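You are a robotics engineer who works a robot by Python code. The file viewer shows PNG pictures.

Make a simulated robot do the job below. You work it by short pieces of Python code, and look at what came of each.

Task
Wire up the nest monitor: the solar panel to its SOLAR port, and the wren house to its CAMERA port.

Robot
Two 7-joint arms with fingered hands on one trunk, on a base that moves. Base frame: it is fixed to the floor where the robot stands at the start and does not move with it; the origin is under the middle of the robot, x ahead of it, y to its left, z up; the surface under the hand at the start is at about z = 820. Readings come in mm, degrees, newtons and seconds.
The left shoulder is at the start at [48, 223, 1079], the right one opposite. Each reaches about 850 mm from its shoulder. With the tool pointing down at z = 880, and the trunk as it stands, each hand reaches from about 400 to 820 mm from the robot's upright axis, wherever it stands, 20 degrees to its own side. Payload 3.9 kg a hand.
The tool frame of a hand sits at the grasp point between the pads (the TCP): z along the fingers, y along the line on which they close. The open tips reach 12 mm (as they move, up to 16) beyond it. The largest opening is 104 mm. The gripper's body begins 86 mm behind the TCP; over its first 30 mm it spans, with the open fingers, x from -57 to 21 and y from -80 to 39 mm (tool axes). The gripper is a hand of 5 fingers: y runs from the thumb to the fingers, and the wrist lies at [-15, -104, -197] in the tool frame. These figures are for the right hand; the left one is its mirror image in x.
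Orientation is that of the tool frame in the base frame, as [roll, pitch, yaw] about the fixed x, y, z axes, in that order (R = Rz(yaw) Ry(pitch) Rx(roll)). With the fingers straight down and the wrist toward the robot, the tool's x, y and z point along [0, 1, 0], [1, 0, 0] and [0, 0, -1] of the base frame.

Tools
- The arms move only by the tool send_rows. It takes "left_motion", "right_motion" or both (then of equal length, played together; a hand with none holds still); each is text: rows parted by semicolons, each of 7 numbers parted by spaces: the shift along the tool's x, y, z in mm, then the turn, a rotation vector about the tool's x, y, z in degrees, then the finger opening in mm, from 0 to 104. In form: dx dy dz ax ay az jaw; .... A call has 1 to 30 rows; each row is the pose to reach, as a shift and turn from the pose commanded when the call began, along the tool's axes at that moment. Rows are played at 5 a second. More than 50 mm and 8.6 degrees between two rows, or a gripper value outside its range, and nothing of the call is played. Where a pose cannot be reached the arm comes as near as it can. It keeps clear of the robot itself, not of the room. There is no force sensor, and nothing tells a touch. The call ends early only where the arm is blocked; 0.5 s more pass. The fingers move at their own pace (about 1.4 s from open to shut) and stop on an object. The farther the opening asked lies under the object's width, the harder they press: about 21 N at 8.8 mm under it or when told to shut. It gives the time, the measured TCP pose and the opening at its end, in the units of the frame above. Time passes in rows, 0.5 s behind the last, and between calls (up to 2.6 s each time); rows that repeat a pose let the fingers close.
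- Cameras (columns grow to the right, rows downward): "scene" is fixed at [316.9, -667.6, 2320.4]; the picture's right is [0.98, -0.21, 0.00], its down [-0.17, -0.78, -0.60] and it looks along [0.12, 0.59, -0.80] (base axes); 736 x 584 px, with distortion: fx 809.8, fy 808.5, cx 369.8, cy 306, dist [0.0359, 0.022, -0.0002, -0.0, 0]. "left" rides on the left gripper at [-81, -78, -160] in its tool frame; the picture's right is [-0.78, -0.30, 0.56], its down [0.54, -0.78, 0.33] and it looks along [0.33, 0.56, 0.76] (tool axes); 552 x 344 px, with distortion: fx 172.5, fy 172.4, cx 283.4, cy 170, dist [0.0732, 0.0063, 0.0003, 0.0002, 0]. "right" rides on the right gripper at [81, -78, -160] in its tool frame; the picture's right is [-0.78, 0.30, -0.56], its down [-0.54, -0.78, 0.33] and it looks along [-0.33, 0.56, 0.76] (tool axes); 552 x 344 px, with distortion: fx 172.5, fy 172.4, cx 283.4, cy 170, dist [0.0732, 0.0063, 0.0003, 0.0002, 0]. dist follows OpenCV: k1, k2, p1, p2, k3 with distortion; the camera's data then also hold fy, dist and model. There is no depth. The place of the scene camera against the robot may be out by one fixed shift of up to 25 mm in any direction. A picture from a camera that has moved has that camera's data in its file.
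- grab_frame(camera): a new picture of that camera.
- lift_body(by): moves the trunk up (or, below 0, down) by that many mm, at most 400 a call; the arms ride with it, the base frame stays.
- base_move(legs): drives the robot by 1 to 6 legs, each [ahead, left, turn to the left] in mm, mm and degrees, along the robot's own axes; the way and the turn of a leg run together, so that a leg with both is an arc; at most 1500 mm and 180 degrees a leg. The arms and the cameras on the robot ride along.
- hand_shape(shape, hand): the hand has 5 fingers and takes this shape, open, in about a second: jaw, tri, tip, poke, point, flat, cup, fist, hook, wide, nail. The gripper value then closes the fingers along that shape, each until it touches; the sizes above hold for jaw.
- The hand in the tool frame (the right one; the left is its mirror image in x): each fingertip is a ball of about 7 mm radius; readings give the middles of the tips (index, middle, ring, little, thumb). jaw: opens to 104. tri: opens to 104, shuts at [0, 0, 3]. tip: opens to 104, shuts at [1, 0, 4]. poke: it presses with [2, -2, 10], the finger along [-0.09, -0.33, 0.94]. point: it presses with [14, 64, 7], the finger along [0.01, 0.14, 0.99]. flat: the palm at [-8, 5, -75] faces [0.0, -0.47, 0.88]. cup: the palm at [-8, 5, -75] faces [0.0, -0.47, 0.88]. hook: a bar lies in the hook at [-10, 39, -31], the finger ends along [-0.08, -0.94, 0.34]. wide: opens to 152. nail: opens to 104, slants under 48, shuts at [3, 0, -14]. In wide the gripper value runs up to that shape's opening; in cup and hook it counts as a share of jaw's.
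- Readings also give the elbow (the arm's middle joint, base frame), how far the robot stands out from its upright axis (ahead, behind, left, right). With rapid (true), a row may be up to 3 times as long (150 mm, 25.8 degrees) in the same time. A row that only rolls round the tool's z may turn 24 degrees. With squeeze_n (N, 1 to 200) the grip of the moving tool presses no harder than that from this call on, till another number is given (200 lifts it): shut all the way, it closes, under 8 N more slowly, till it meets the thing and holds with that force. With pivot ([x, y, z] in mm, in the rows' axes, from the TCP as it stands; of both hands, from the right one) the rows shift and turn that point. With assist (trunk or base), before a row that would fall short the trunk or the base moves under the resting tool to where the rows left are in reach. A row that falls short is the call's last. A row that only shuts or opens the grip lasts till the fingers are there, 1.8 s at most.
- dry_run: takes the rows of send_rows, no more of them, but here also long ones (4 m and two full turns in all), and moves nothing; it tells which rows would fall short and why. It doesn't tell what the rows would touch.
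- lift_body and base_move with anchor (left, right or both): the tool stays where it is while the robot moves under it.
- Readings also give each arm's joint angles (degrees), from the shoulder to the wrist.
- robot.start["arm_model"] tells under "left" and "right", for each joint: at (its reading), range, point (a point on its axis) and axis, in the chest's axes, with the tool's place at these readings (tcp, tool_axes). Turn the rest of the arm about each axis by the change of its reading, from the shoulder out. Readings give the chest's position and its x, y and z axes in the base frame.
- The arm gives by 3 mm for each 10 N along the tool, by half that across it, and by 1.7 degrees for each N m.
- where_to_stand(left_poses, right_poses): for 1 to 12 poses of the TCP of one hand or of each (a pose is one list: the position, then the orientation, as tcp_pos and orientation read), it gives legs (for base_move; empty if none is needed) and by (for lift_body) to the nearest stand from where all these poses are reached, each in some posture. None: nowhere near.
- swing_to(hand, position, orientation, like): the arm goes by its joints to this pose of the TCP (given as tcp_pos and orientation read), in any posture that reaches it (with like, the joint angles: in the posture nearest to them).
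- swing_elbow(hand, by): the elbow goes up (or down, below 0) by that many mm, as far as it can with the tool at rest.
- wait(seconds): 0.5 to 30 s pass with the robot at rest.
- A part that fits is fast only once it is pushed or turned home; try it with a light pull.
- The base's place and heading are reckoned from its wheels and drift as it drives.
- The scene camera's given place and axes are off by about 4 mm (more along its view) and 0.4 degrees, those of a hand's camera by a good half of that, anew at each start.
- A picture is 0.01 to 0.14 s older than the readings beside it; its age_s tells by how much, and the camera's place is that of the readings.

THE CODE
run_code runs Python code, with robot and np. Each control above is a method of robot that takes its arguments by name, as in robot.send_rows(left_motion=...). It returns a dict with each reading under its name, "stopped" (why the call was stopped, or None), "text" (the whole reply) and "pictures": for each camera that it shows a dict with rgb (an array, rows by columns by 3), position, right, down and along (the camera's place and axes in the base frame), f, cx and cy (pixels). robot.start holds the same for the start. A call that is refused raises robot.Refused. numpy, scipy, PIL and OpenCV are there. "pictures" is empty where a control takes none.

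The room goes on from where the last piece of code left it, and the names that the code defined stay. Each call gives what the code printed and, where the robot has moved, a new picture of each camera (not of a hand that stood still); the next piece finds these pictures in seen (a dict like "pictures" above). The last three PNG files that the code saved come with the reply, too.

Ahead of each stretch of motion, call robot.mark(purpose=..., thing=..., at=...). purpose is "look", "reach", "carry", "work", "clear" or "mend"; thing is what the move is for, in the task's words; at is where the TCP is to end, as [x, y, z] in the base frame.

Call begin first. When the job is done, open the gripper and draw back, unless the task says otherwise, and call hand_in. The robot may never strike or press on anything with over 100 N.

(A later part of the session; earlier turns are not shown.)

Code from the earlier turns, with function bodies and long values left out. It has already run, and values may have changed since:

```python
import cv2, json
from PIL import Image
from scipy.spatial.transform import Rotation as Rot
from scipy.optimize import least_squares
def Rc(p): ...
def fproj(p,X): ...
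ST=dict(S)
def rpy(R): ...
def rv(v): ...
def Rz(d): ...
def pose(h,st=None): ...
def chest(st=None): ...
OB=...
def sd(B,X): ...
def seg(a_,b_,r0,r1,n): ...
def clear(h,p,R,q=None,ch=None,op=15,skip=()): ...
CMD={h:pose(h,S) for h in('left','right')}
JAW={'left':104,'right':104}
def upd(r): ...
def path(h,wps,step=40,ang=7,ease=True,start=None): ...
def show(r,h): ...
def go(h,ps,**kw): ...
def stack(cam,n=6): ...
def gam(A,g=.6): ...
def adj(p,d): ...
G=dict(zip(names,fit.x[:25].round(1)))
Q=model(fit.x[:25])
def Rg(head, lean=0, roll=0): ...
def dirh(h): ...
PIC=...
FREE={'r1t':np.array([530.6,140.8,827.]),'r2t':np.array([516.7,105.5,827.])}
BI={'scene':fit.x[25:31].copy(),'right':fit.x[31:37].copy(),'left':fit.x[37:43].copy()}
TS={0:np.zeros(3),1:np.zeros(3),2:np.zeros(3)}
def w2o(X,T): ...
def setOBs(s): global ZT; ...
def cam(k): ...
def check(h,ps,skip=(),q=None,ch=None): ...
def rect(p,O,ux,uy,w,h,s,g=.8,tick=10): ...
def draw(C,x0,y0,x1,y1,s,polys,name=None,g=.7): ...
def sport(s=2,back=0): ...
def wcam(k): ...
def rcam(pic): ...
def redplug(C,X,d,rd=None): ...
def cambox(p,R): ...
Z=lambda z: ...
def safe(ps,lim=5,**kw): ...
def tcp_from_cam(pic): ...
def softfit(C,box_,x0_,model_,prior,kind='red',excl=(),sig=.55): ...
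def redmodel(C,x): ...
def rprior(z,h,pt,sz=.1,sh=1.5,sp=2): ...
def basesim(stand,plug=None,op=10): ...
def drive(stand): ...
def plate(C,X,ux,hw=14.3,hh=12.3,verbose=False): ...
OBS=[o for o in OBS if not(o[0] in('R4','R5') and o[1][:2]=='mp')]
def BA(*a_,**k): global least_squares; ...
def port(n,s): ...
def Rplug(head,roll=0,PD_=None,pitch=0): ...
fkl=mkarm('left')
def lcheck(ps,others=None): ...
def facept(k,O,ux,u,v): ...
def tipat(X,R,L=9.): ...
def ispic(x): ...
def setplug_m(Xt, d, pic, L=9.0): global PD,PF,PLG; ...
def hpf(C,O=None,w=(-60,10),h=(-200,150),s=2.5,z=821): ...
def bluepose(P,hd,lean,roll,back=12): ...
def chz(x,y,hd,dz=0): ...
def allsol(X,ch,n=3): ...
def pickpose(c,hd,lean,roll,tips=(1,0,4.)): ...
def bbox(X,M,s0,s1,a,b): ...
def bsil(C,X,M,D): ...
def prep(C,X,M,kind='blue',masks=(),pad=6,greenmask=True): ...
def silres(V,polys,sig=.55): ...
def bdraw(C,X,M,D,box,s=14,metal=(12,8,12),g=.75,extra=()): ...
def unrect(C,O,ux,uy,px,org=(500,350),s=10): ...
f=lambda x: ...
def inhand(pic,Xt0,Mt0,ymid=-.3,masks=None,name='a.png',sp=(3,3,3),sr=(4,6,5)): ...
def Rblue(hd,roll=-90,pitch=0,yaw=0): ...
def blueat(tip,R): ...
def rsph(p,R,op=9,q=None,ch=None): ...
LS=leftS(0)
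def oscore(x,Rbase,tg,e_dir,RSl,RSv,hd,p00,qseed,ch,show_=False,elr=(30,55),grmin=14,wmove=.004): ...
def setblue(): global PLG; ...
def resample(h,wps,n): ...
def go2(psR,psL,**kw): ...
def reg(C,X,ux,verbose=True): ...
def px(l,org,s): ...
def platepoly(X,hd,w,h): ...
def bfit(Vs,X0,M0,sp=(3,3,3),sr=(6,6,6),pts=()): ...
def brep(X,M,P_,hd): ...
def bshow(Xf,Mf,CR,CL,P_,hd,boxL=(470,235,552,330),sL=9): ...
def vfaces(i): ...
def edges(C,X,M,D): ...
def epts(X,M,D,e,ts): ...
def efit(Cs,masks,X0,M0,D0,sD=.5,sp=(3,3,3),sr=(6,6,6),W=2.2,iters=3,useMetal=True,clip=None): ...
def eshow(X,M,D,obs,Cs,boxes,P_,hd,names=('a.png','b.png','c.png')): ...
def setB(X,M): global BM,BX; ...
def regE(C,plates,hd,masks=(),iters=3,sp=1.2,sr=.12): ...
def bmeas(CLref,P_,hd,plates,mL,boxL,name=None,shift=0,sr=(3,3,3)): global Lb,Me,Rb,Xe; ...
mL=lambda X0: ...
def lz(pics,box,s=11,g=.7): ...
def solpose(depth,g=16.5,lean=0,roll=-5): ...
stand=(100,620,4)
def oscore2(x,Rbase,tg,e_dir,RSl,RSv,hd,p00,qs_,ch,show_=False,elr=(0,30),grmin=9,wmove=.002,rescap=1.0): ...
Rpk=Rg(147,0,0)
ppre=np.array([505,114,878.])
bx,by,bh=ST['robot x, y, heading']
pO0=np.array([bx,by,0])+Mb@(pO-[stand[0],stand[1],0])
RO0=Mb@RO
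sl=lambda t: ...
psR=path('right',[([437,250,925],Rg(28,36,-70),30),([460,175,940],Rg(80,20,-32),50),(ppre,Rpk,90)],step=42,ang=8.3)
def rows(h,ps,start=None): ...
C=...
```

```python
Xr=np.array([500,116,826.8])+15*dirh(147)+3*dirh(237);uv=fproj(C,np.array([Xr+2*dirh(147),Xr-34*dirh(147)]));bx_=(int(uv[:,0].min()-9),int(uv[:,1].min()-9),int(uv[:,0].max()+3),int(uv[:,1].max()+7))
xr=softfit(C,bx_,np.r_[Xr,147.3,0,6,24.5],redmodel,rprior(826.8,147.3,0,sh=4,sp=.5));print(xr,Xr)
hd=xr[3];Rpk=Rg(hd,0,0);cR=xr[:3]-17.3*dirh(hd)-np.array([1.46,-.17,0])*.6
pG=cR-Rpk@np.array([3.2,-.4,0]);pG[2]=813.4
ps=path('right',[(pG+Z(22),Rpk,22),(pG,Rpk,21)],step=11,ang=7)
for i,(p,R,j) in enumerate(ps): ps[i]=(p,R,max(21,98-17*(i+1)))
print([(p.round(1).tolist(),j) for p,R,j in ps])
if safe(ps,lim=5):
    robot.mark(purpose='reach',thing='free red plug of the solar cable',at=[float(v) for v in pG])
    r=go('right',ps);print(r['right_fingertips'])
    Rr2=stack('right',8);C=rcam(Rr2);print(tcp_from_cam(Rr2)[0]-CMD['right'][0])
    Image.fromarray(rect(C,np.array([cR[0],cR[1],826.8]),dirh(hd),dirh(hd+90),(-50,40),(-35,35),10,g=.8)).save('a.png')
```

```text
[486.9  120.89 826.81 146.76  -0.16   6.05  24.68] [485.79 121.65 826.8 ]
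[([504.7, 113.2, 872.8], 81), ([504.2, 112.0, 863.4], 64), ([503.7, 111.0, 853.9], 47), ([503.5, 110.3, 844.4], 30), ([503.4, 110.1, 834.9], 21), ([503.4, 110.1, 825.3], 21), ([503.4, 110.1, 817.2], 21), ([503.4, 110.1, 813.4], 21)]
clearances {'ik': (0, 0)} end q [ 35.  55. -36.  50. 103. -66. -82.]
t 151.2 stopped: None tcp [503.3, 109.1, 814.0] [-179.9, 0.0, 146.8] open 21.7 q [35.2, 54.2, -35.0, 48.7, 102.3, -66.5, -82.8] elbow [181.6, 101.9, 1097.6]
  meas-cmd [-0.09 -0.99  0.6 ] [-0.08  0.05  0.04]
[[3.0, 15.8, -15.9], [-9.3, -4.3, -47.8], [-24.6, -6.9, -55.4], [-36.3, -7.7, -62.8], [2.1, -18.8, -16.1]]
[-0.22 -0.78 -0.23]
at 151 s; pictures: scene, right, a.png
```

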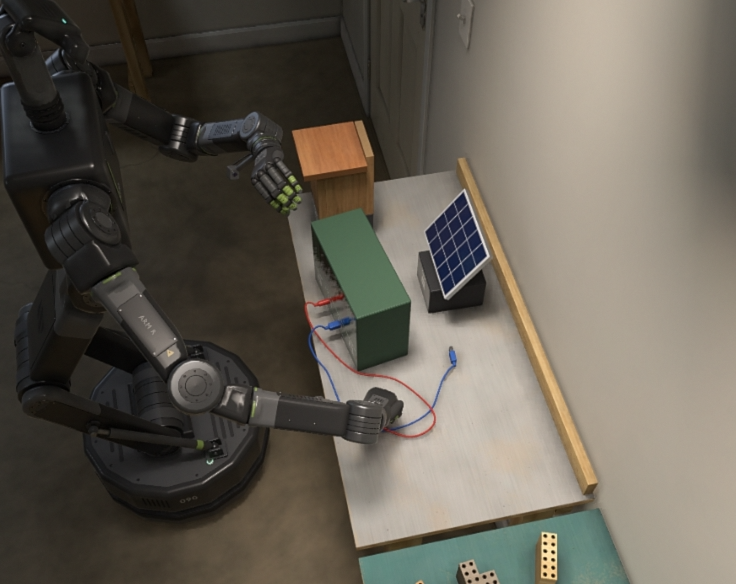

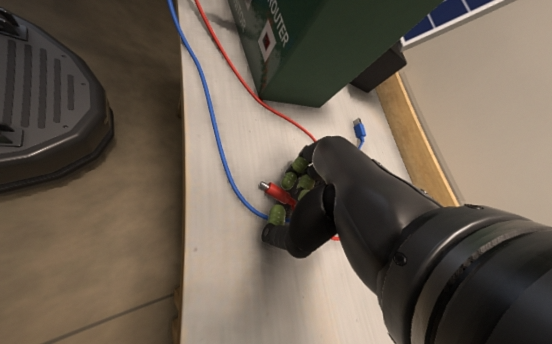

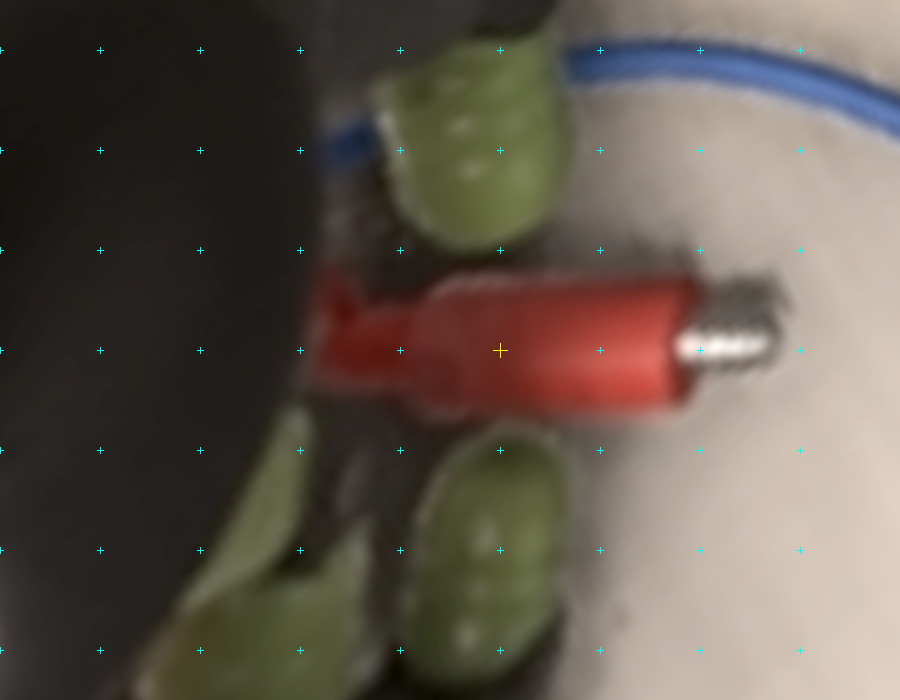

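```python
p0,R0=CMD['right'];p1=p0+1.4*dirh(hd)+Z(-.8)
ps=[(p1,R0,21),(p1,R0,0),(p1,R0,0),(p1,R0,0),(p1,R0,0)]+[(p1+Z(z),R0,0) for z in(4,12,20,28)]
r=go('right',ps,squeeze_n=5);print(r['right_fingertips'])
Rr3=stack('right',10);C=rcam(Rr3);pc,Rc_=tcp_from_cam(Rr3)
Image.fromarray(rect(C,pc+Rc_@[3.2,0,-10],Rc_[:,0],-Rc_[:,1],(-50,40),(-35,35),10,g=.7)).save('a.png')
```

```text
t 154.7 stopped: None tcp [501.9, 110.7, 840.0] [-179.9, 0.0, 146.8] open 3.0 q [34.4, 57.4, -34.2, 54.5, 102.3, -67.3, -78.6] elbow [173.5, 88.5, 1106.8]
  meas-cmd [-0.32 -0.15 -0.6 ] [-0.08  0.05  0.04]
[[3.0, 7.4, -12.1], [-8.7, -2.9, -57.0], [-23.8, -5.3, -63.7], [-37.2, -6.3, -68.9], [1.8, -13.4, -15.0]]
at 155 s; pictures: scene, right, a.png
```

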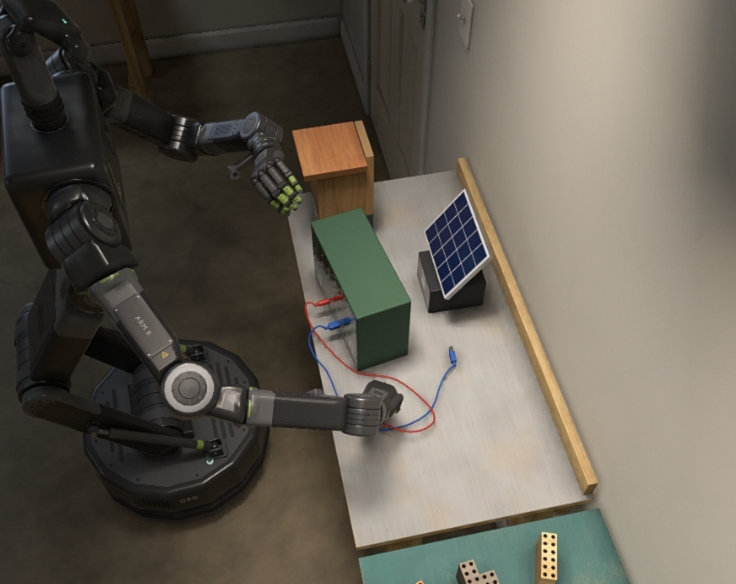

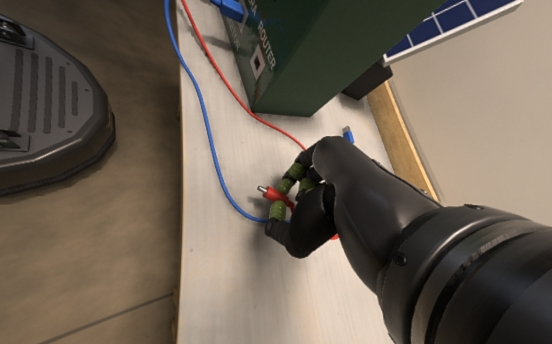

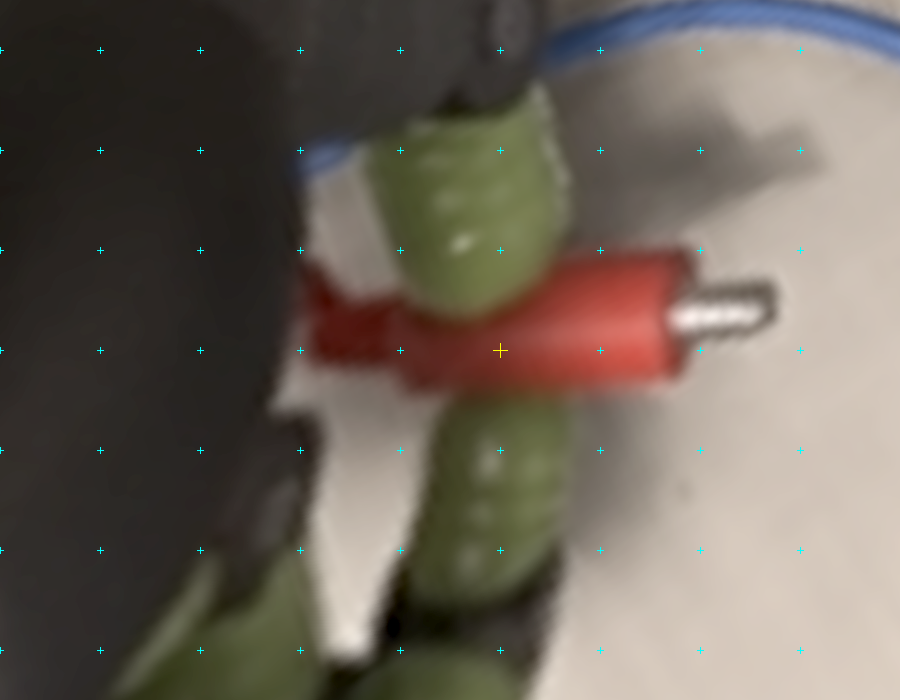

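```python
p0,R0=CMD['right']
ps=[(p0+Z(z)+np.array([.1*z,.1*z,0]),R0,0) for z in(5,14,28,50,75,95)]
if safe(ps,lim=10):
    robot.mark(purpose='carry',thing='red plug to the port of the solar panel',at=[float(v) for v in solpose(-3)[0]])
    r=go('right',ps,squeeze_n=14);print(r['right_fingertips'])
Rr4=stack('right',10);C=rcam(Rr4);pc,Rc_=tcp_from_cam(Rr4)
Image.fromarray(rect(C,pc+Rc_@[3.2,0,-10],Rc_[:,0],-Rc_[:,1],(-50,40),(-35,35),10,g=.7)).save('a.png')
print(basesim(stand))
pL,RL=pose('left');qL=np.array(ST['left_joint angles']);J=fkl(qL,chest())[2]
XL=np.vstack([np.c_[pL+LS[:,:3]@RL.T,LS[:,3]],seg(J[5],J[3],48,58,6)])
for t in(0,.5,1):
    X=XL[:,:3]+t*np.array([stand[0]-bx,stand[1]-by,0]);print(t,{k:round(float((sd(Bx,X)-XL[:,3]).min())) for k,Bx in OB.items() if k in('wren','roof','mon')})
```

```text
clearances {'ik': (0, 0)} end q [ 40.  64. -34.  66. 101. -73. -66.]
t 156.5 stopped: None tcp [512.7, 119.9, 934.8] [-179.9, -0.1, 146.8] open 3.0 q [40.8, 63.7, -34.8, 65.3, 102.0, -72.9, -66.7] elbow [167.1, 71.7, 1144.8]
  meas-cmd [ 0.98 -0.45 -0.8 ] [-0.03  0.14  0.04]
[[3.4, 7.4, -12.4], [-8.0, -2.5, -58.3], [-24.9, -4.0, -64.7], [-36.4, -5.2, -69.2], [2.4, -12.8, -14.6]]
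[533.91 133.12 935.6 ] {} {}
[556.11 145.89 935.6 ] {} {}
[578.31 158.66 935.6 ] {} {}
[600.5  171.43 935.6 ] {} {}
True
0 {'mon': 113, 'wren': 56, 'roof': 39}
0.5 {'mon': 102, 'wren': 20, 'roof': 15}
1 {'mon': 102, 'wren': -3, 'roof': 0}
at 156 s; pictures: scene, right, a.png
```

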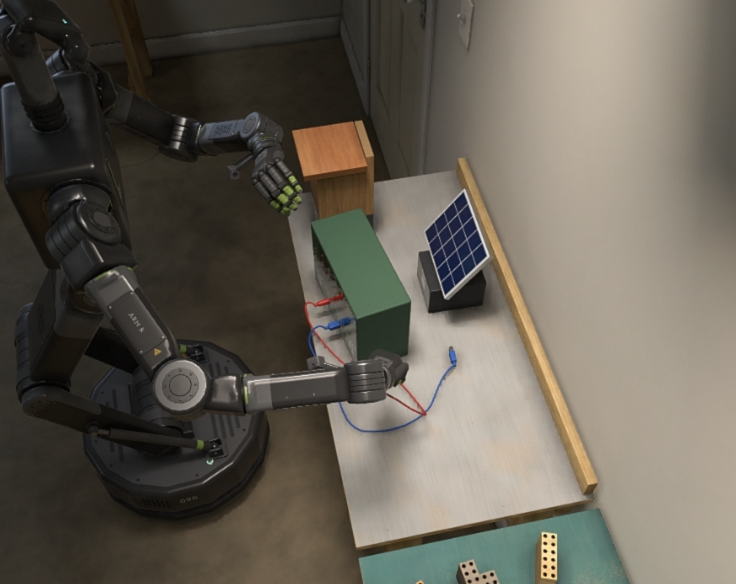

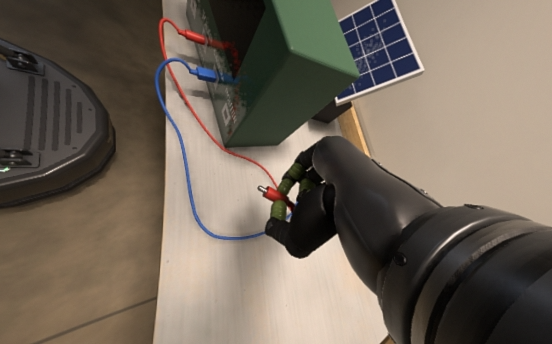

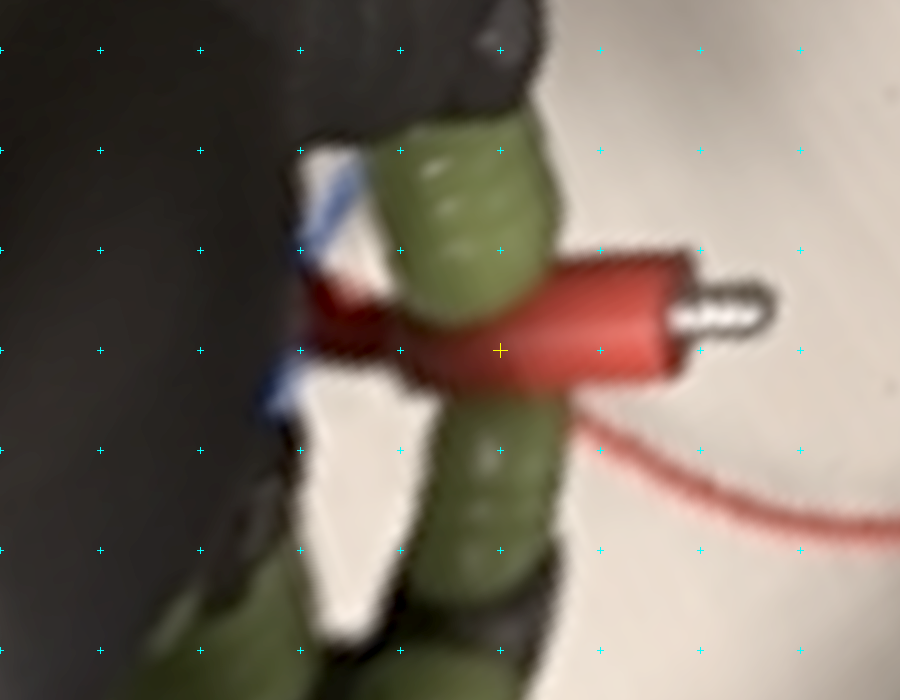

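```python
Lr4=stack('left',8)
pO1=pO0+np.array([0,4,14.])
psR=path('right',[([545,140,965],Rg(108,0,0),0),([578,160,985],Rg(66,0,0),0)],step=40,ang=7.2)
n=len(psR);print(n)
psL=resample('left',[([425,590,1168],sl(.4),0),([520,695,1172],sl(.78),0),(pO1,RO0,0)],n)
PF=np.array([21.,-3.,-8]);PD=np.array([1.,0,0]);PLG=np.array(seg(PF-3*PD,PF-36*PD,6,6,6)+seg(PF,PF+6.5*PD,2.75,2.75,3))
ok=safe(psR,lim=15,plug=PLG);okL=lcheck(psL)
print(max(np.linalg.norm(a[0]-b[0]) for a,b in zip(psL,psL[1:])),ok,okL)
if ok and okL:
    r=go2(psR,psL)
    print(basesim(stand,PLG))
    pL,RL=pose('left');qL=np.array(ST['left_joint angles']);J=fkl(qL,chest())[2]
    XL=np.vstack([np.c_[pL+LS[:,:3]@RL.T,LS[:,3]],seg(J[5],J[3],48,58,6)])
    for t in(0,.5,1):
        X=XL[:,:3]+t*np.array([stand[0]-bx,stand[1]-by,0]);print(t,{k:round(float((sd(Bx,X)-XL[:,3]).min())) for k,Bx in OB.items() if k in('wren','roof','mon')})
```

```text
13
clearances {'ik': (0, 0)} end q [ 48.  59. -43.  90.  42. -75.  50.]
{'mon': (119, 0), 'wren': (39, 12), 'roof': (47, 0), 'ik': (0, 0)} [  43.   18.  -11.   68.  121.  -72. -148.]
every row is in reach
left fingertips at the last pose, as now bent (base frame): [[607.0, 709.0, 1134.0], [612.0, 714.0, 1151.0], [612.0, 720.0, 1167.0], [605.0, 730.0, 1183.0], [600.0, 708.0, 1144.0
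37.77455717592102 True True
t 159.5 stopped: None tcp [579.8, 160.5, 983.8] [-179.8, 0.1, 66.0] open 2.9 q [47.5, 59.2, -41.9, 89.9, 41.7, -74.3, 49.6] elbow [193.4, 88.0, 1142.5]
  meas-cmd [ 1.8  0.5 -1.2] [-0.01  0.22 -0.  ]
t 159.5 stopped: None tcp [609.5, 713.9, 1141.1] [86.8, -67.8, 53.7] open 0.0 q [42.9, 17.1, -9.8, 67.2, 119.9, -72.6, -148.1] elbow [225.8, 904.0, 1033.8]
  meas-cmd [ 4.19 -0.03 -1.09] [-0.18  0.1  -0.07]
[600.18 172.8  985.  ] {} {}
[622.36 185.59 985.  ] {} {}
[644.54 198.39 985.  ] {'mon': (34, 11)} {}
[666.71 211.19 985.  ] {'mon': (29, 11)} {}
True
0 {'mon': 214, 'wren': 38, 'roof': 48}
0.5 {'mon': 241, 'wren': 47, 'roof': 56}
1 {'mon': 272, 'wren': 66, 'roof': 73}
at 160 s; pictures: scene, right, left
```

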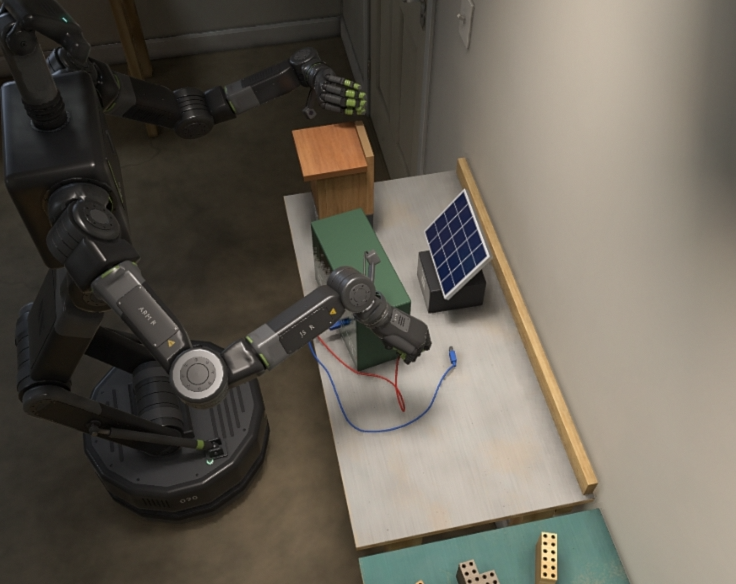

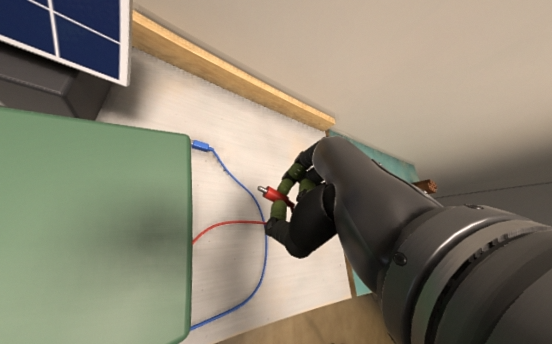

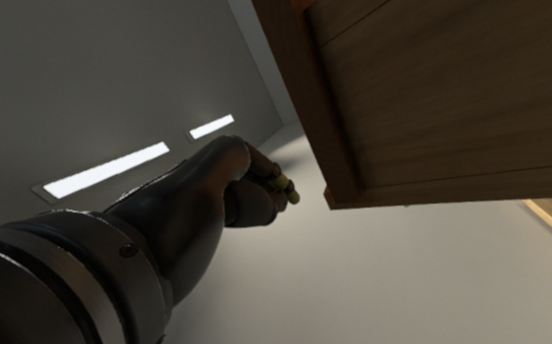

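```python
robot.mark(purpose='carry',thing='red plug to the port of the solar panel',at=[667,211,985])
r=drive(stand);show(r,'left')
Rs1=stack('right',10);Ls1=stack('left',12);Ss1=stack('scene',8)
Image.fromarray(np.vstack([cv2.resize(gam(p['rgb'],.7),None,fx=2,fy=2,interpolation=cv2.INTER_CUBIC) for p in (Rs1,Ls1)])).save('a.png')
print(sorted(Q.keys()))
```

```text
[ 93.8 620.2   4.1]
t 161.4 stopped: None tcp [665.1, 209.9, 985.2] [-179.9, 0.2, 66.2] open 2.9 q [47.5, 59.3, -41.9, 89.9, 41.8, -74.3, 49.4] elbow [284.1, 134.0, 1141.3]
  meas-cmd [ 3.87 -2.48  0.2 ] [-0.14  0.17 -0.  ]
t 161.4 stopped: None tcp [693.1, 762.6, 1140.9] [86.8, -67.9, 53.9] open 0.0 q [42.7, 17.2, -9.8, 67.7, 119.8, -72.3, -147.8] elbow [311.0, 951.9, 1037.5]
  meas-cmd [ 6.49 -3.8  -1.29] [-0.1   0.04 -0.07]
['mbfb', 'mbff', 'mbnb', 'mbnf', 'mtfb', 'mtff', 'mtnb', 'mtnf', 'plf', 'pln', 'ptf', 'ptn', 'sbfb', 'sbff', 'sbnb', 'sbnf', 'stfb', 'stff', 'stnb', 'stnf', 'wbfb', 'wbff', 'wbnb', 'wbnf', 'wtfb', 'wtff', 'wtnb', 'wtnf']
at 161 s; pictures: scene, right, left, a.png
```

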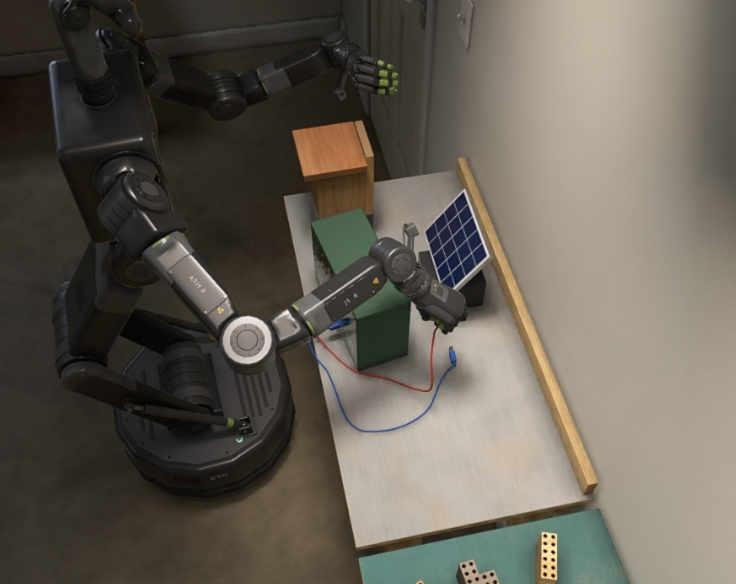

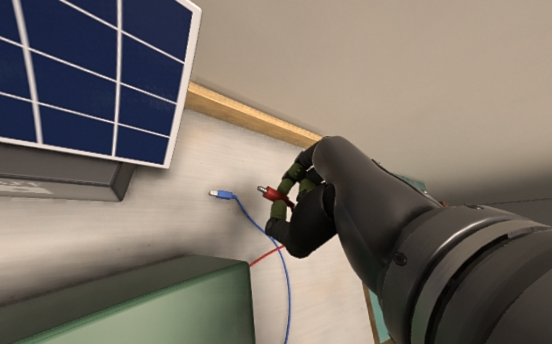

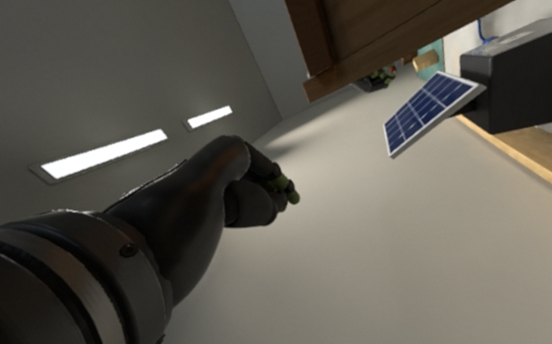

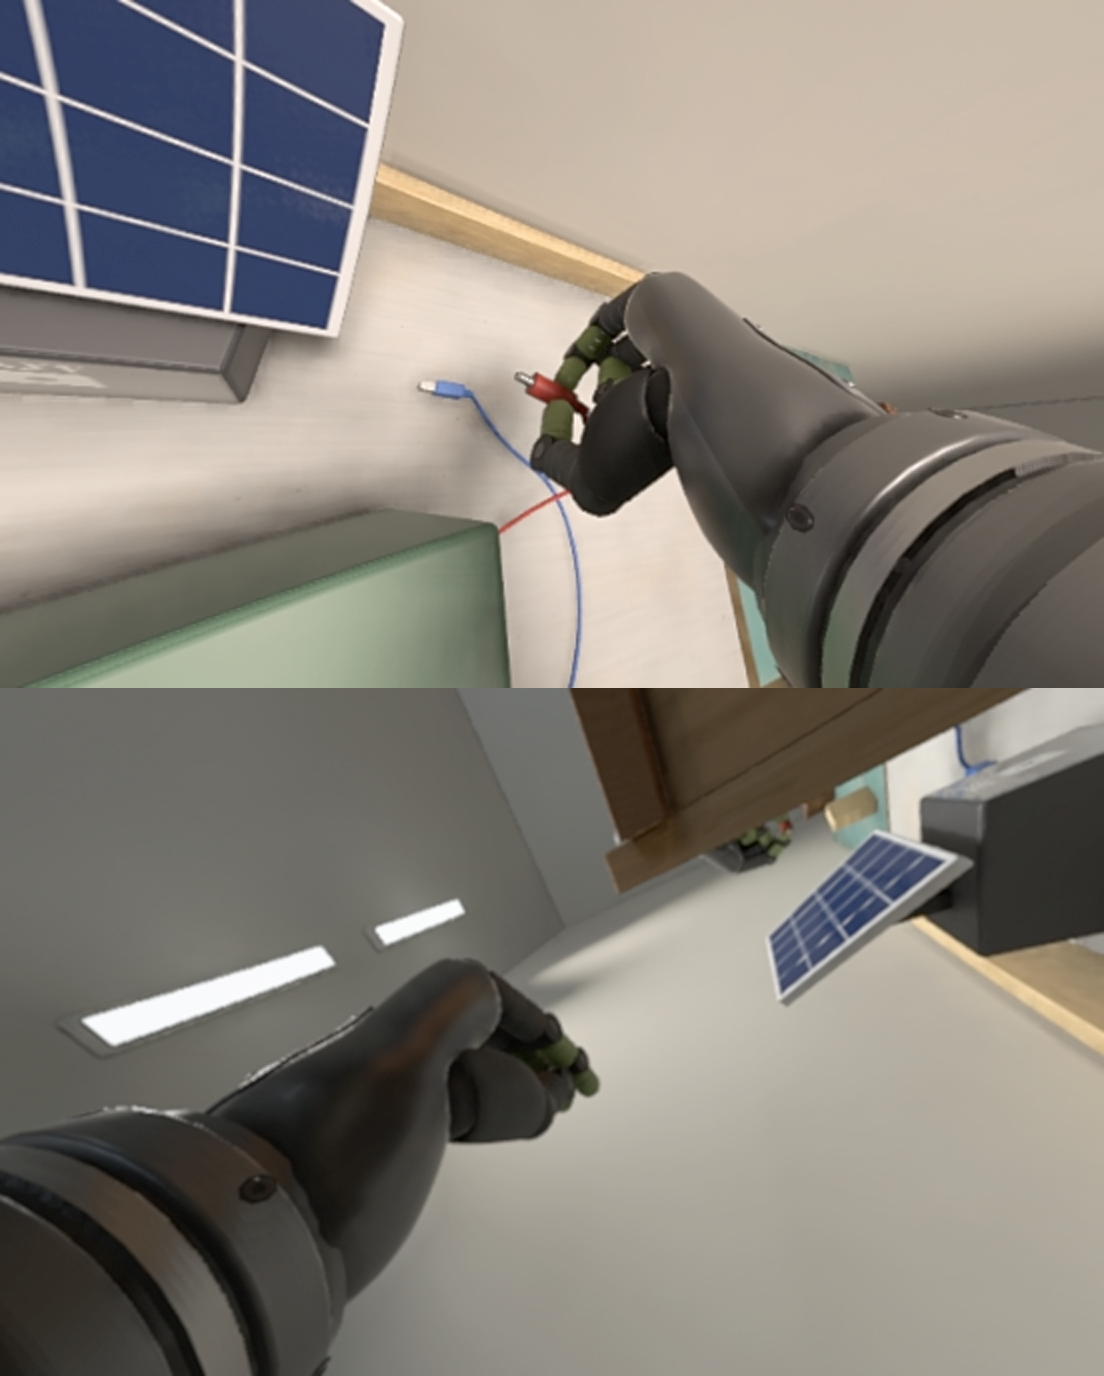

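```python
TS[4]=TS[3].copy()
def medges():
    E=[]
    for o in 'msw':
        for lv in 'bt':
            E+=[(o+lv+a,o+lv+b) for a,b in(('nf','ff'),('ff','fb'),('fb','nb'),('nb','nf'))]
        E+=[(o+'b'+a,o+'t'+a) for a in('nf','ff','fb','nb')]
    return E+[('pln','plf'),('plf','ptf'),('ptf','ptn'),('ptn','pln')]
def mpolys(C,s):
    out=[]
    for a,b in medges():
        X=w2o(Q[a]+(Q[b]-Q[a])*np.linspace(0,1,30)[:,None],TS[s]);Xc=(X-C['position'])@Rc(C).T;k=(Xc[:,2]>5)&(np.hypot(Xc[:,0],Xc[:,1])<2.1*Xc[:,2])
        if k.sum()>1: out.append(fproj(C,X[k]))
    out.append(fproj(C,np.array(platepoly(sport(s,1.2),G['sa']+TS[s][2],28.4,24.4))[[0,1,2,3,0]]));return out
C=rcam(Rs1);draw(C,0,130,200,220,6,mpolys(C,4),'a.png')
draw(C,160,235,280,300,8,mpolys(C,4),'c.png')
CLs=adj(Ls1,BI['left']);draw(CLs,420,0,552,150,7,mpolys(CLs,4),'b.png')
print([(o[0],o[1]) for o in OBS if o[1][0] in 'sp' and o[1][:2]!='sc'])
```

```text
[('S', 'stnf'), ('S', 'sbnf'), ('S', 'sbnb'), ('S', 'stnb'), ('S', 'stff'), ('S', 'sbff'), ('S', 'pln'), ('S', 'plf'), ('S', 'ptn'), ('S', 'ptf'), ('R', 'stff'), ('R', 'stnf'), ('R', 'sbnb'), ('R', 'stnb'), ('R', 'pln'), ('R', 'ptn'), ('L0', 'pln'), ('L0', 'ptn'), ('L0', 'ptf'), ('R3', 'plf'), ('R3', 'ptf'), ('R3', 'pln'), ('R3', 'stff'), ('R3', 'stnf'), ('R2', 'plf'), ('R2', 'ptf'), ('R2', 'pln'), ('R2', 'sbff'), ('R2', 'sbnf'), ('R4', 'sbnb'), ('R4', 'stnb'), ('R4', 'pln'), ('R4', 'ptn'), ('R8', 'sbnf'), ('R8', 'stnf'), ('R8', 'pln')]
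at 161 s; pictures: a.png, c.png, b.png
```

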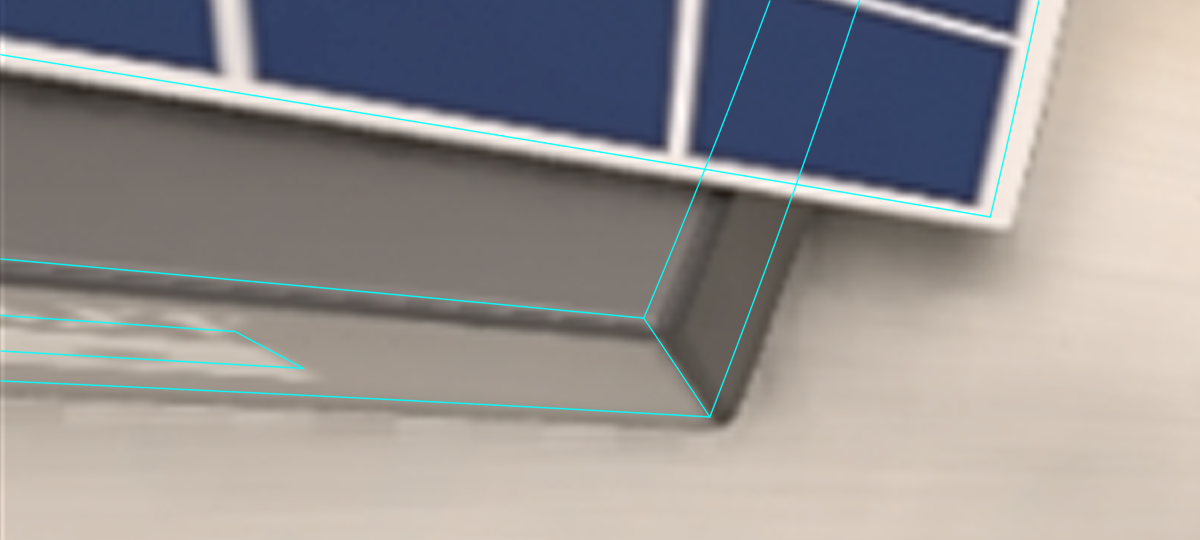

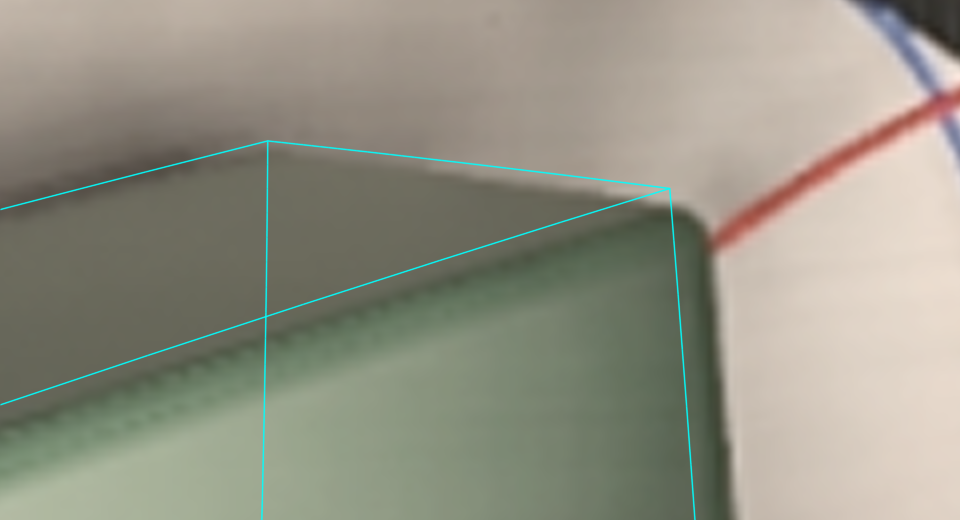

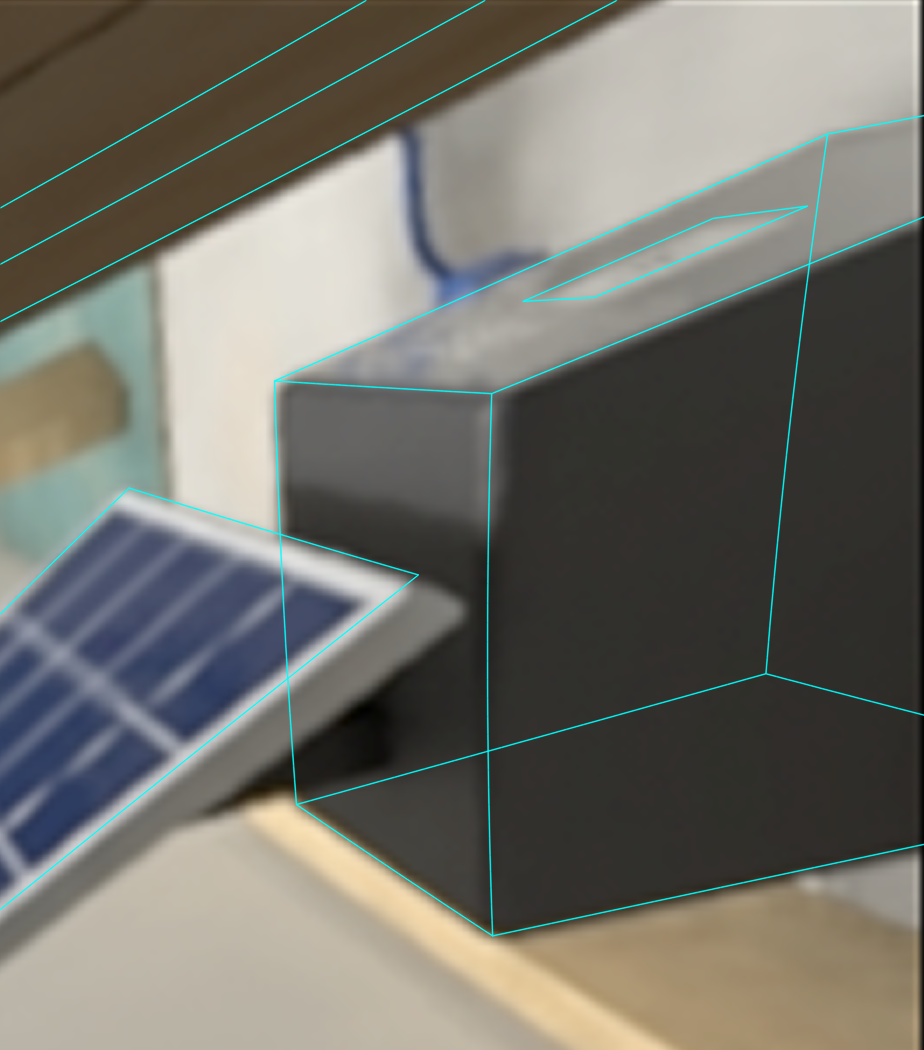

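```python
PIC['Rs1']=(Rs1,'right',4);PIC['Ls1']=(Ls1,'left',4)
OBS+=[('Rs1','pln',(168.0,168.2),.5),('Rs1','sbnf',(121.3,201.3),.5),('Rs1','stnf',(110,185.7),.5),('Rs1','ptn',(201.5,9.3),1.2),('Rs1','mtnb',(248.5,261.2),1.),('Rs1','mbnb',(195,253.5),.7),
 ('Ls1','stnf',(459.6,54.7),.5),('Ls1','stff',(491,56.6),.5),('Ls1','stfb',(490.4,133.9),.6),('Ls1','pln',(438,69.9),.5),('Ls1','plf',(478.9,83.3),.6)]
BA()
ux=Rz(G['sa'])[:,1];Pw=Q['sbnf']+Rz(G['sa'])@[-1.2,G['sW']/2,42.5]
ims=[rect(wcam(k),Pw,-ux,[0,0,1],(-70,70),(-28,28),6,g=.9) for k in('Rs1','R8','Ls1')]
Image.fromarray(np.vstack(ims)).save('a.png')
```

```text
{'zt': 821.1, 'mx': 500.5, 'my': 252.9, 'ma': 9.6, 'mL': 276.8, 'mD': 117.4, 'mH': 195.1, 'sx': 689.5, 'sy': 372.7, 'sa': -1.0, 'sW': 116.9, 'sD': 126.9, 'sH': 80.8, 'wx': 486.0, 'wy': 626.0, 'wa': 0.6, 'wW': 118.5, 'wD': 129.2, 'wH': 267.1, 'plx': 20.0, 'plz': 103.1, 'ptx': 105.4, 'ptz': 224.9, 'py0': -40.8, 'py1': 156.7}
bias {'scene': [13.16, 1.54, 4.02, 0.11, -0.1, -0.1], 'right': [2.89, 2.23, -1.47, -0.0, -0.1, 0.3], 'left': [-0.41, 1.54, 2.39, 0.09, -0.05, 0.26]}
T {0: [0.0, 0.0, 0.0], 1: [-5.0, -12.23, -0.24], 2: [-3.79, -12.48, -0.39], 3: [-2.21, -15.59, -0.33], 4: [-3.47, -17.84, -0.47]}
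{'mp0': [493.1, 288.2, 864.0], 'mp1': [481.7, 355.3, 864.0], 'mp2': [470.3, 422.5, 864.0], 'mp3': [458.8, 489.7, 864.0], 'sc0': [490.1, 305.5, 914.5], 'sc1': [461.8, 472.2, 914.8]}
out []
pn {'Rt': [-0.2, -0.1, -0.1, -0.0, 0.0, -0.0], 'Ru': [0.3, -0.1, 0.1, -0.0, -0.0, 0.0], 'Lu': [-0.1, 0.1, -0.0, -0.0, -0.0, 0.0], 'Rs1': [-0.1, -0.3, 0.1, -0.0, -0.0, -0.0], 'Ls1': [-0.2, -0.3, 0.0, -0.0, 0.0, 0.1]}
at 161 s; pictures: a.png
```

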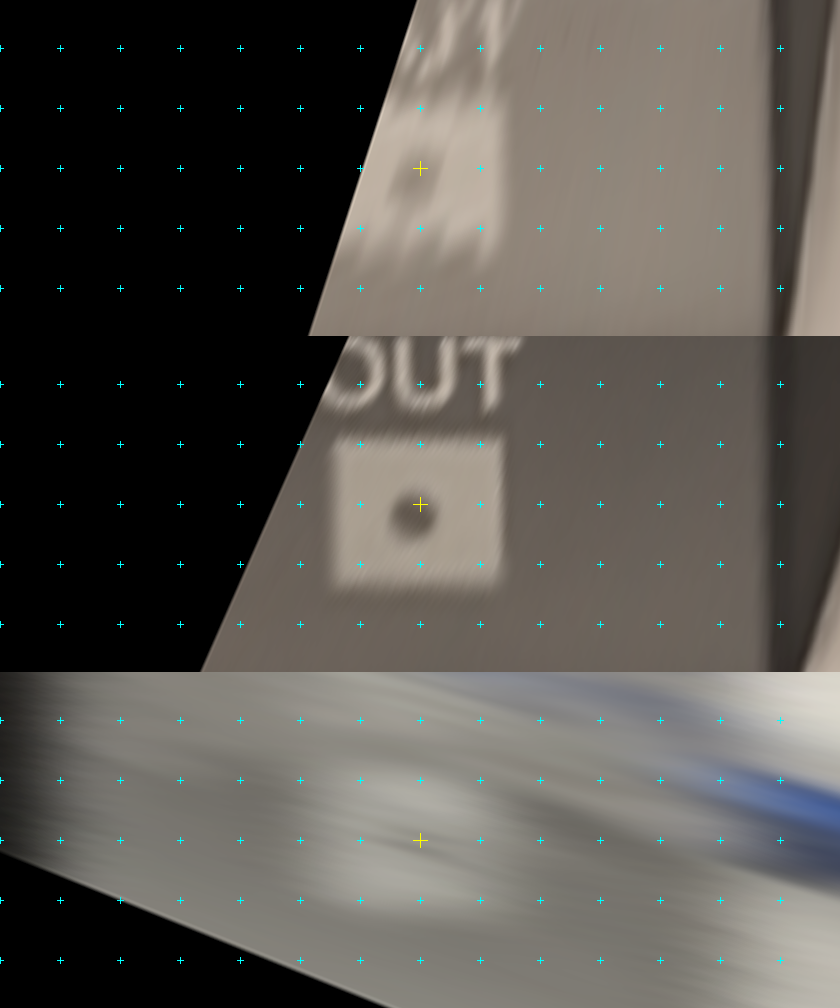

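```python
X8=plate(wcam('R8'),Pw,ux,verbose=True);XL_=plate(wcam('Ls1'),Pw,ux,verbose=True);print(X8-Pw,XL_-Pw)
FREE['sp']=Pw.copy()
OBS+=[('R8','sp',tuple(fproj(wcam('R8'),X8[None])[0]),.25),('Ls1','sp',tuple(fproj(wcam('Ls1'),XL_[None])[0]),.4),('Rs1','sp',tuple(fproj(wcam('Rs1'),(Pw+.3*ux+Z(-1.2))[None])[0]),.4)]
BA(quiet=True);setOBs(4)
PSP=port('sp',4);SH=G['sa']+TS[4][2];dS,nS=dirh(SH),dirh(SH+90);print(PSP,SH,sport(4,0))
for h,pic in(('right',Rs1),):
    pc,Rc_=tcp_from_cam(pic);pm,Rm_=pose(h);CMD[h]=((pc+pm)/2-np.array([.6,0,-.6]),Rc_);print(CMD[h][0],pc,pm)
CMD['left']=pose('left')
# in-hand pose from the right camera, with the pinch line as the second constraint
C=rcam(Rs1);pc,Rc_=tcp_from_cam(Rs1)
def rin(x): return pc+Rc_@x[:3],Rc_@(rv([0,-x[4],x[3]])@[1,0,0.])
def rmodel(C,x):
    X,d=rin(x);return redplug(C,X,d,(6.05,24.7))[:2],[]
for z0 in(-6.5,-8.5):
    xi=softfit(C,(258,178,292,208),np.array([20,-3,z0,-4,0.]),rmodel,lambda x:np.array([(x[2]-z0)/.1,(x[4])/.3]),excl=[(284,150,330,230)]);print(xi)
X,d=rin(xi);draw(C,250,172,305,218,14,redplug(C,X,d,(6.05,24.7)),'a.png')
print(ST['right_fingertips'])
```

```text
plate [689.29 431.52 862.52] 27.4 23.56
plate [689.3  432.26 863.39] 28.72 22.36
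[ 0.01  0.3  -1.13] [ 0.02  1.05 -0.26]
bias {'scene': [13.54, 1.31, 3.93, 0.12, -0.09, -0.09], 'right': [2.95, 2.21, -1.52, -0.01, -0.1, 0.3], 'left': [-0.46, 1.71, 2.32, 0.09, -0.04, 0.28]}
T {0: [0.0, 0.0, 0.0], 1: [-4.92, -12.24, -0.25], 2: [-3.78, -12.57, -0.4], 3: [-2.23, -15.71, -0.35], 4: [-3.36, -17.75, -0.49]}
{'mp0': [493.2, 288.2, 863.8], 'mp1': [481.8, 355.4, 863.8], 'mp2': [470.3, 422.6, 863.8], 'mp3': [458.9, 489.9, 863.8], 'sc0': [490.3, 305.5, 914.4], 'sc1': [461.9, 472.3, 914.6], 'sp': [689.0, 431.1, 863.6]}
out []
pn {'Rt': [-0.1, -0.1, -0.1, -0.0, 0.0, -0.0], 'Ru': [0.3, -0.0, 0.1, -0.0, -0.0, 0.0], 'Lu': [-0.0, 0.1, -0.1, -0.0, -0.0, 0.0], 'Rs1': [-0.2, -0.4, 0.1, -0.0, -0.0, -0.0], 'Ls1': [-0.2, -0.3, 0.1, -0.0, 0.0, 0.1]}
[685.9  412.59 863.59] -1.4467659290851627 [687.22 412.59 863.43]
[664.45 209.11 985.86] [665.   208.31 985.32] [665.1 209.9 985.2]
[ 17.15  -2.29  -6.48 -15.95  -0.02]
[ 17.91  -3.27  -8.48 -15.93  -0.02]
[[3.4, 7.4, -12.4], [-8.0, -2.5, -58.3], [-24.9, -4.0, -64.7], [-36.4, -5.2, -69.2], [2.4, -12.8, -14.6]]
at 161 s; pictures: a.png
```

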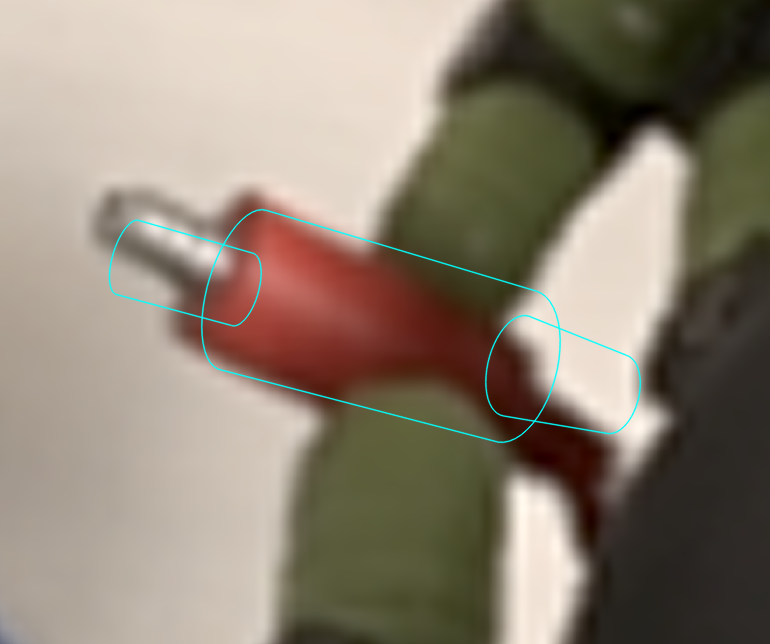

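```python
def onplane(C,uv,O,n):
    f=lambda x:fproj(C,(O+B_@x)[None])[0]-uv
    B_=np.linalg.svd(np.array(n,float)[None])[2][1:].T;return O+B_@least_squares(f,[0,0]).x
pts=[onplane(C,np.array(u),pc+Rc_@[10,0,-7.5],Rc_[:,2]) for u in((258.0,186.8),(265.9,190.7),(292.1,205.0))];pt=[Rc_.T@(x-pc) for x in pts];print(pt)
PD=(pt[0]-pt[2])/np.linalg.norm(pt[0]-pt[2]);PF=pt[1];PLG=np.array(seg(PF-3*PD,PF-36*PD,6,6,6)+seg(PF,PF+6.5*PD,2.75,2.75,3));print(PF,PD)
Rs_=Rplug(SH,-4);pA=tipat(PSP+1.5*dS+Z(56),Rs_);print(pA,rpy(Rs_))
ps=path('right',[([672,290,995],Rg(40,0,-2),0),([662,385,992],Rg(4,0,-4),0),(pA+Z(45),Rs_,0),(pA,Rs_,0)],step=30,ang=7)
print(len(ps));ok=safe(ps,lim=5,plug=PLG);check('right',ps[1::2],skip=('table',))
for dp in(-2.5,9): print(dp,clear('right',tipat(PSP+dp*dS,Rs_),Rs_,op=8,skip=('table',)),cambox(tipat(PSP+dp*dS,Rs_),Rs_))
```

```text
[array([29.33, -2.65, -7.5 ]), array([19.77, -1.72, -7.5 ]), array([-15.57,   0.31,  -7.5 ])]
[19.77 -1.72 -7.5 ] [ 1.   -0.07 -0.  ]
[658.57 413.39 912.08] [-176.01    0.26   -5.21]
14
clearances {'mon': (8, 12), 'ik': (0, 0), 'sbase': (26, 13), 'plug-panel': (19.6, 13), 'plug-sbase': (14.6, 13), 'panel': (38, 13)} end q [  71.   22.  -81.   63.   52. -109.  136.]
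[668.98 241.8  990.94] 0 [ 51.  53. -44.  91.  35. -86.  61.] 0.0 287 {'mon': (24, 11)}
[671.89 281.64 994.84] 0 [ 55.  45. -45.  89.  29. -98.  74.] 0.0 269 {}
[670.67 318.03 994.82] 0 [  57.   37.  -47.   85.   24. -109.   86.] 0.0 251 {'mon': (37, 30)}
[666.47 351.99 993.9 ] 0 [  67.   34.  -62.   80.   35. -113.  107.] 0.0 255 {'mon': (31, 30)}
[661.84 386.36 991.78] 0 [  77.   30.  -77.   74.   51. -114.  126.] 0.0 254 {'mon': (26, 30)}
[658.57 413.39 947.24] 0 [  73.   23.  -77.   66.   51. -114.  135.] 0.0 237 {'mon': (11, 33)}
[658.57 413.39 912.08] 0 [  70.   22.  -78.   63.   49. -110.  136.] 0.0 231 {'mon': (8, 33), 'sbase': (28, 8), 'panel': (38, 2)}
-2.5 {'mon': (4, 33), 'sbase': (16, 5), 'panel': (18, 49)} {'panel': 14.8}
9 {'mon': (16, 33), 'sbase': (4, 5), 'panel': (8, 49)} {'panel': 5.4}
at 161 s; pictures: scene
```

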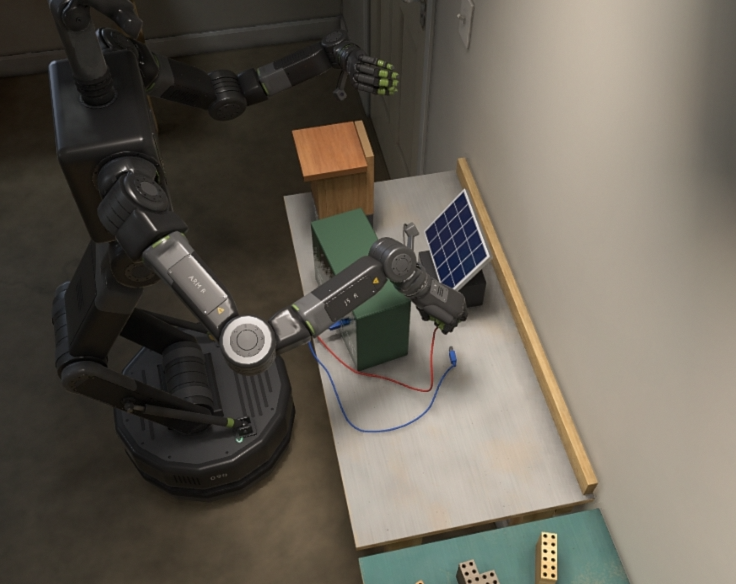

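```python
ps=path('right',[([674,290,980],Rg(40,0,-2),0),([664,385,968],Rg(4,0,-4),0),(pA+Z(32),Rs_,0),(pA,Rs_,0)],step=30,ang=7)
if safe(ps,lim=5,plug=PLG):
    robot.mark(purpose='carry',thing='red plug to the port of the solar panel',at=[float(v) for v in tipat(PSP-2.5*dS,Rs_)])
    r=go('right',ps)
    Rs2=stack('right',10);Ls2=stack('left',14);print(ST['right_fingertips'],tcp_from_cam(Rs2)[0]-CMD['right'][0])
    C=rcam(Rs2);draw(C,0,0,552,344,2,mpolys(C,4),'a.png')
    CLs=cam('Ls1');CL2=dict(CLs);CL2['rgb']=Ls2['rgb']
    Image.fromarray(rect(CL2,PSP,dS,[0,0,1],(-45,35),(-20,75),10,g=.7)).save('b.png')
```

```text
clearances {'mon': (8, 11), 'ik': (0, 0), 'sbase': (26, 12), 'plug-panel': (19.6, 12), 'panel': (38, 12), 'plug-sbase': (14.6, 12)} end q [  69.   22.  -77.   63.   48. -110.  135.]
t 164.4 stopped: None tcp [660.7, 414.3, 911.5] [-176.2, 0.1, -5.2] open 2.9 q [68.7, 22.1, -75.9, 63.3, 47.0, -110.6, 135.0] elbow [421.2, 314.4, 1145.7]
  meas-cmd [ 2.13  0.91 -0.58] [-0.21 -0.15  0.01]
[[3.4, 7.4, -12.4], [-8.0, -2.5, -58.3], [-24.9, -4.0, -64.7], [-36.4, -5.2, -69.2], [2.4, -12.8, -14.6]] [ 0.47  1.32 -0.9 ]
at 164 s; pictures: scene, right, a.png, b.png
```

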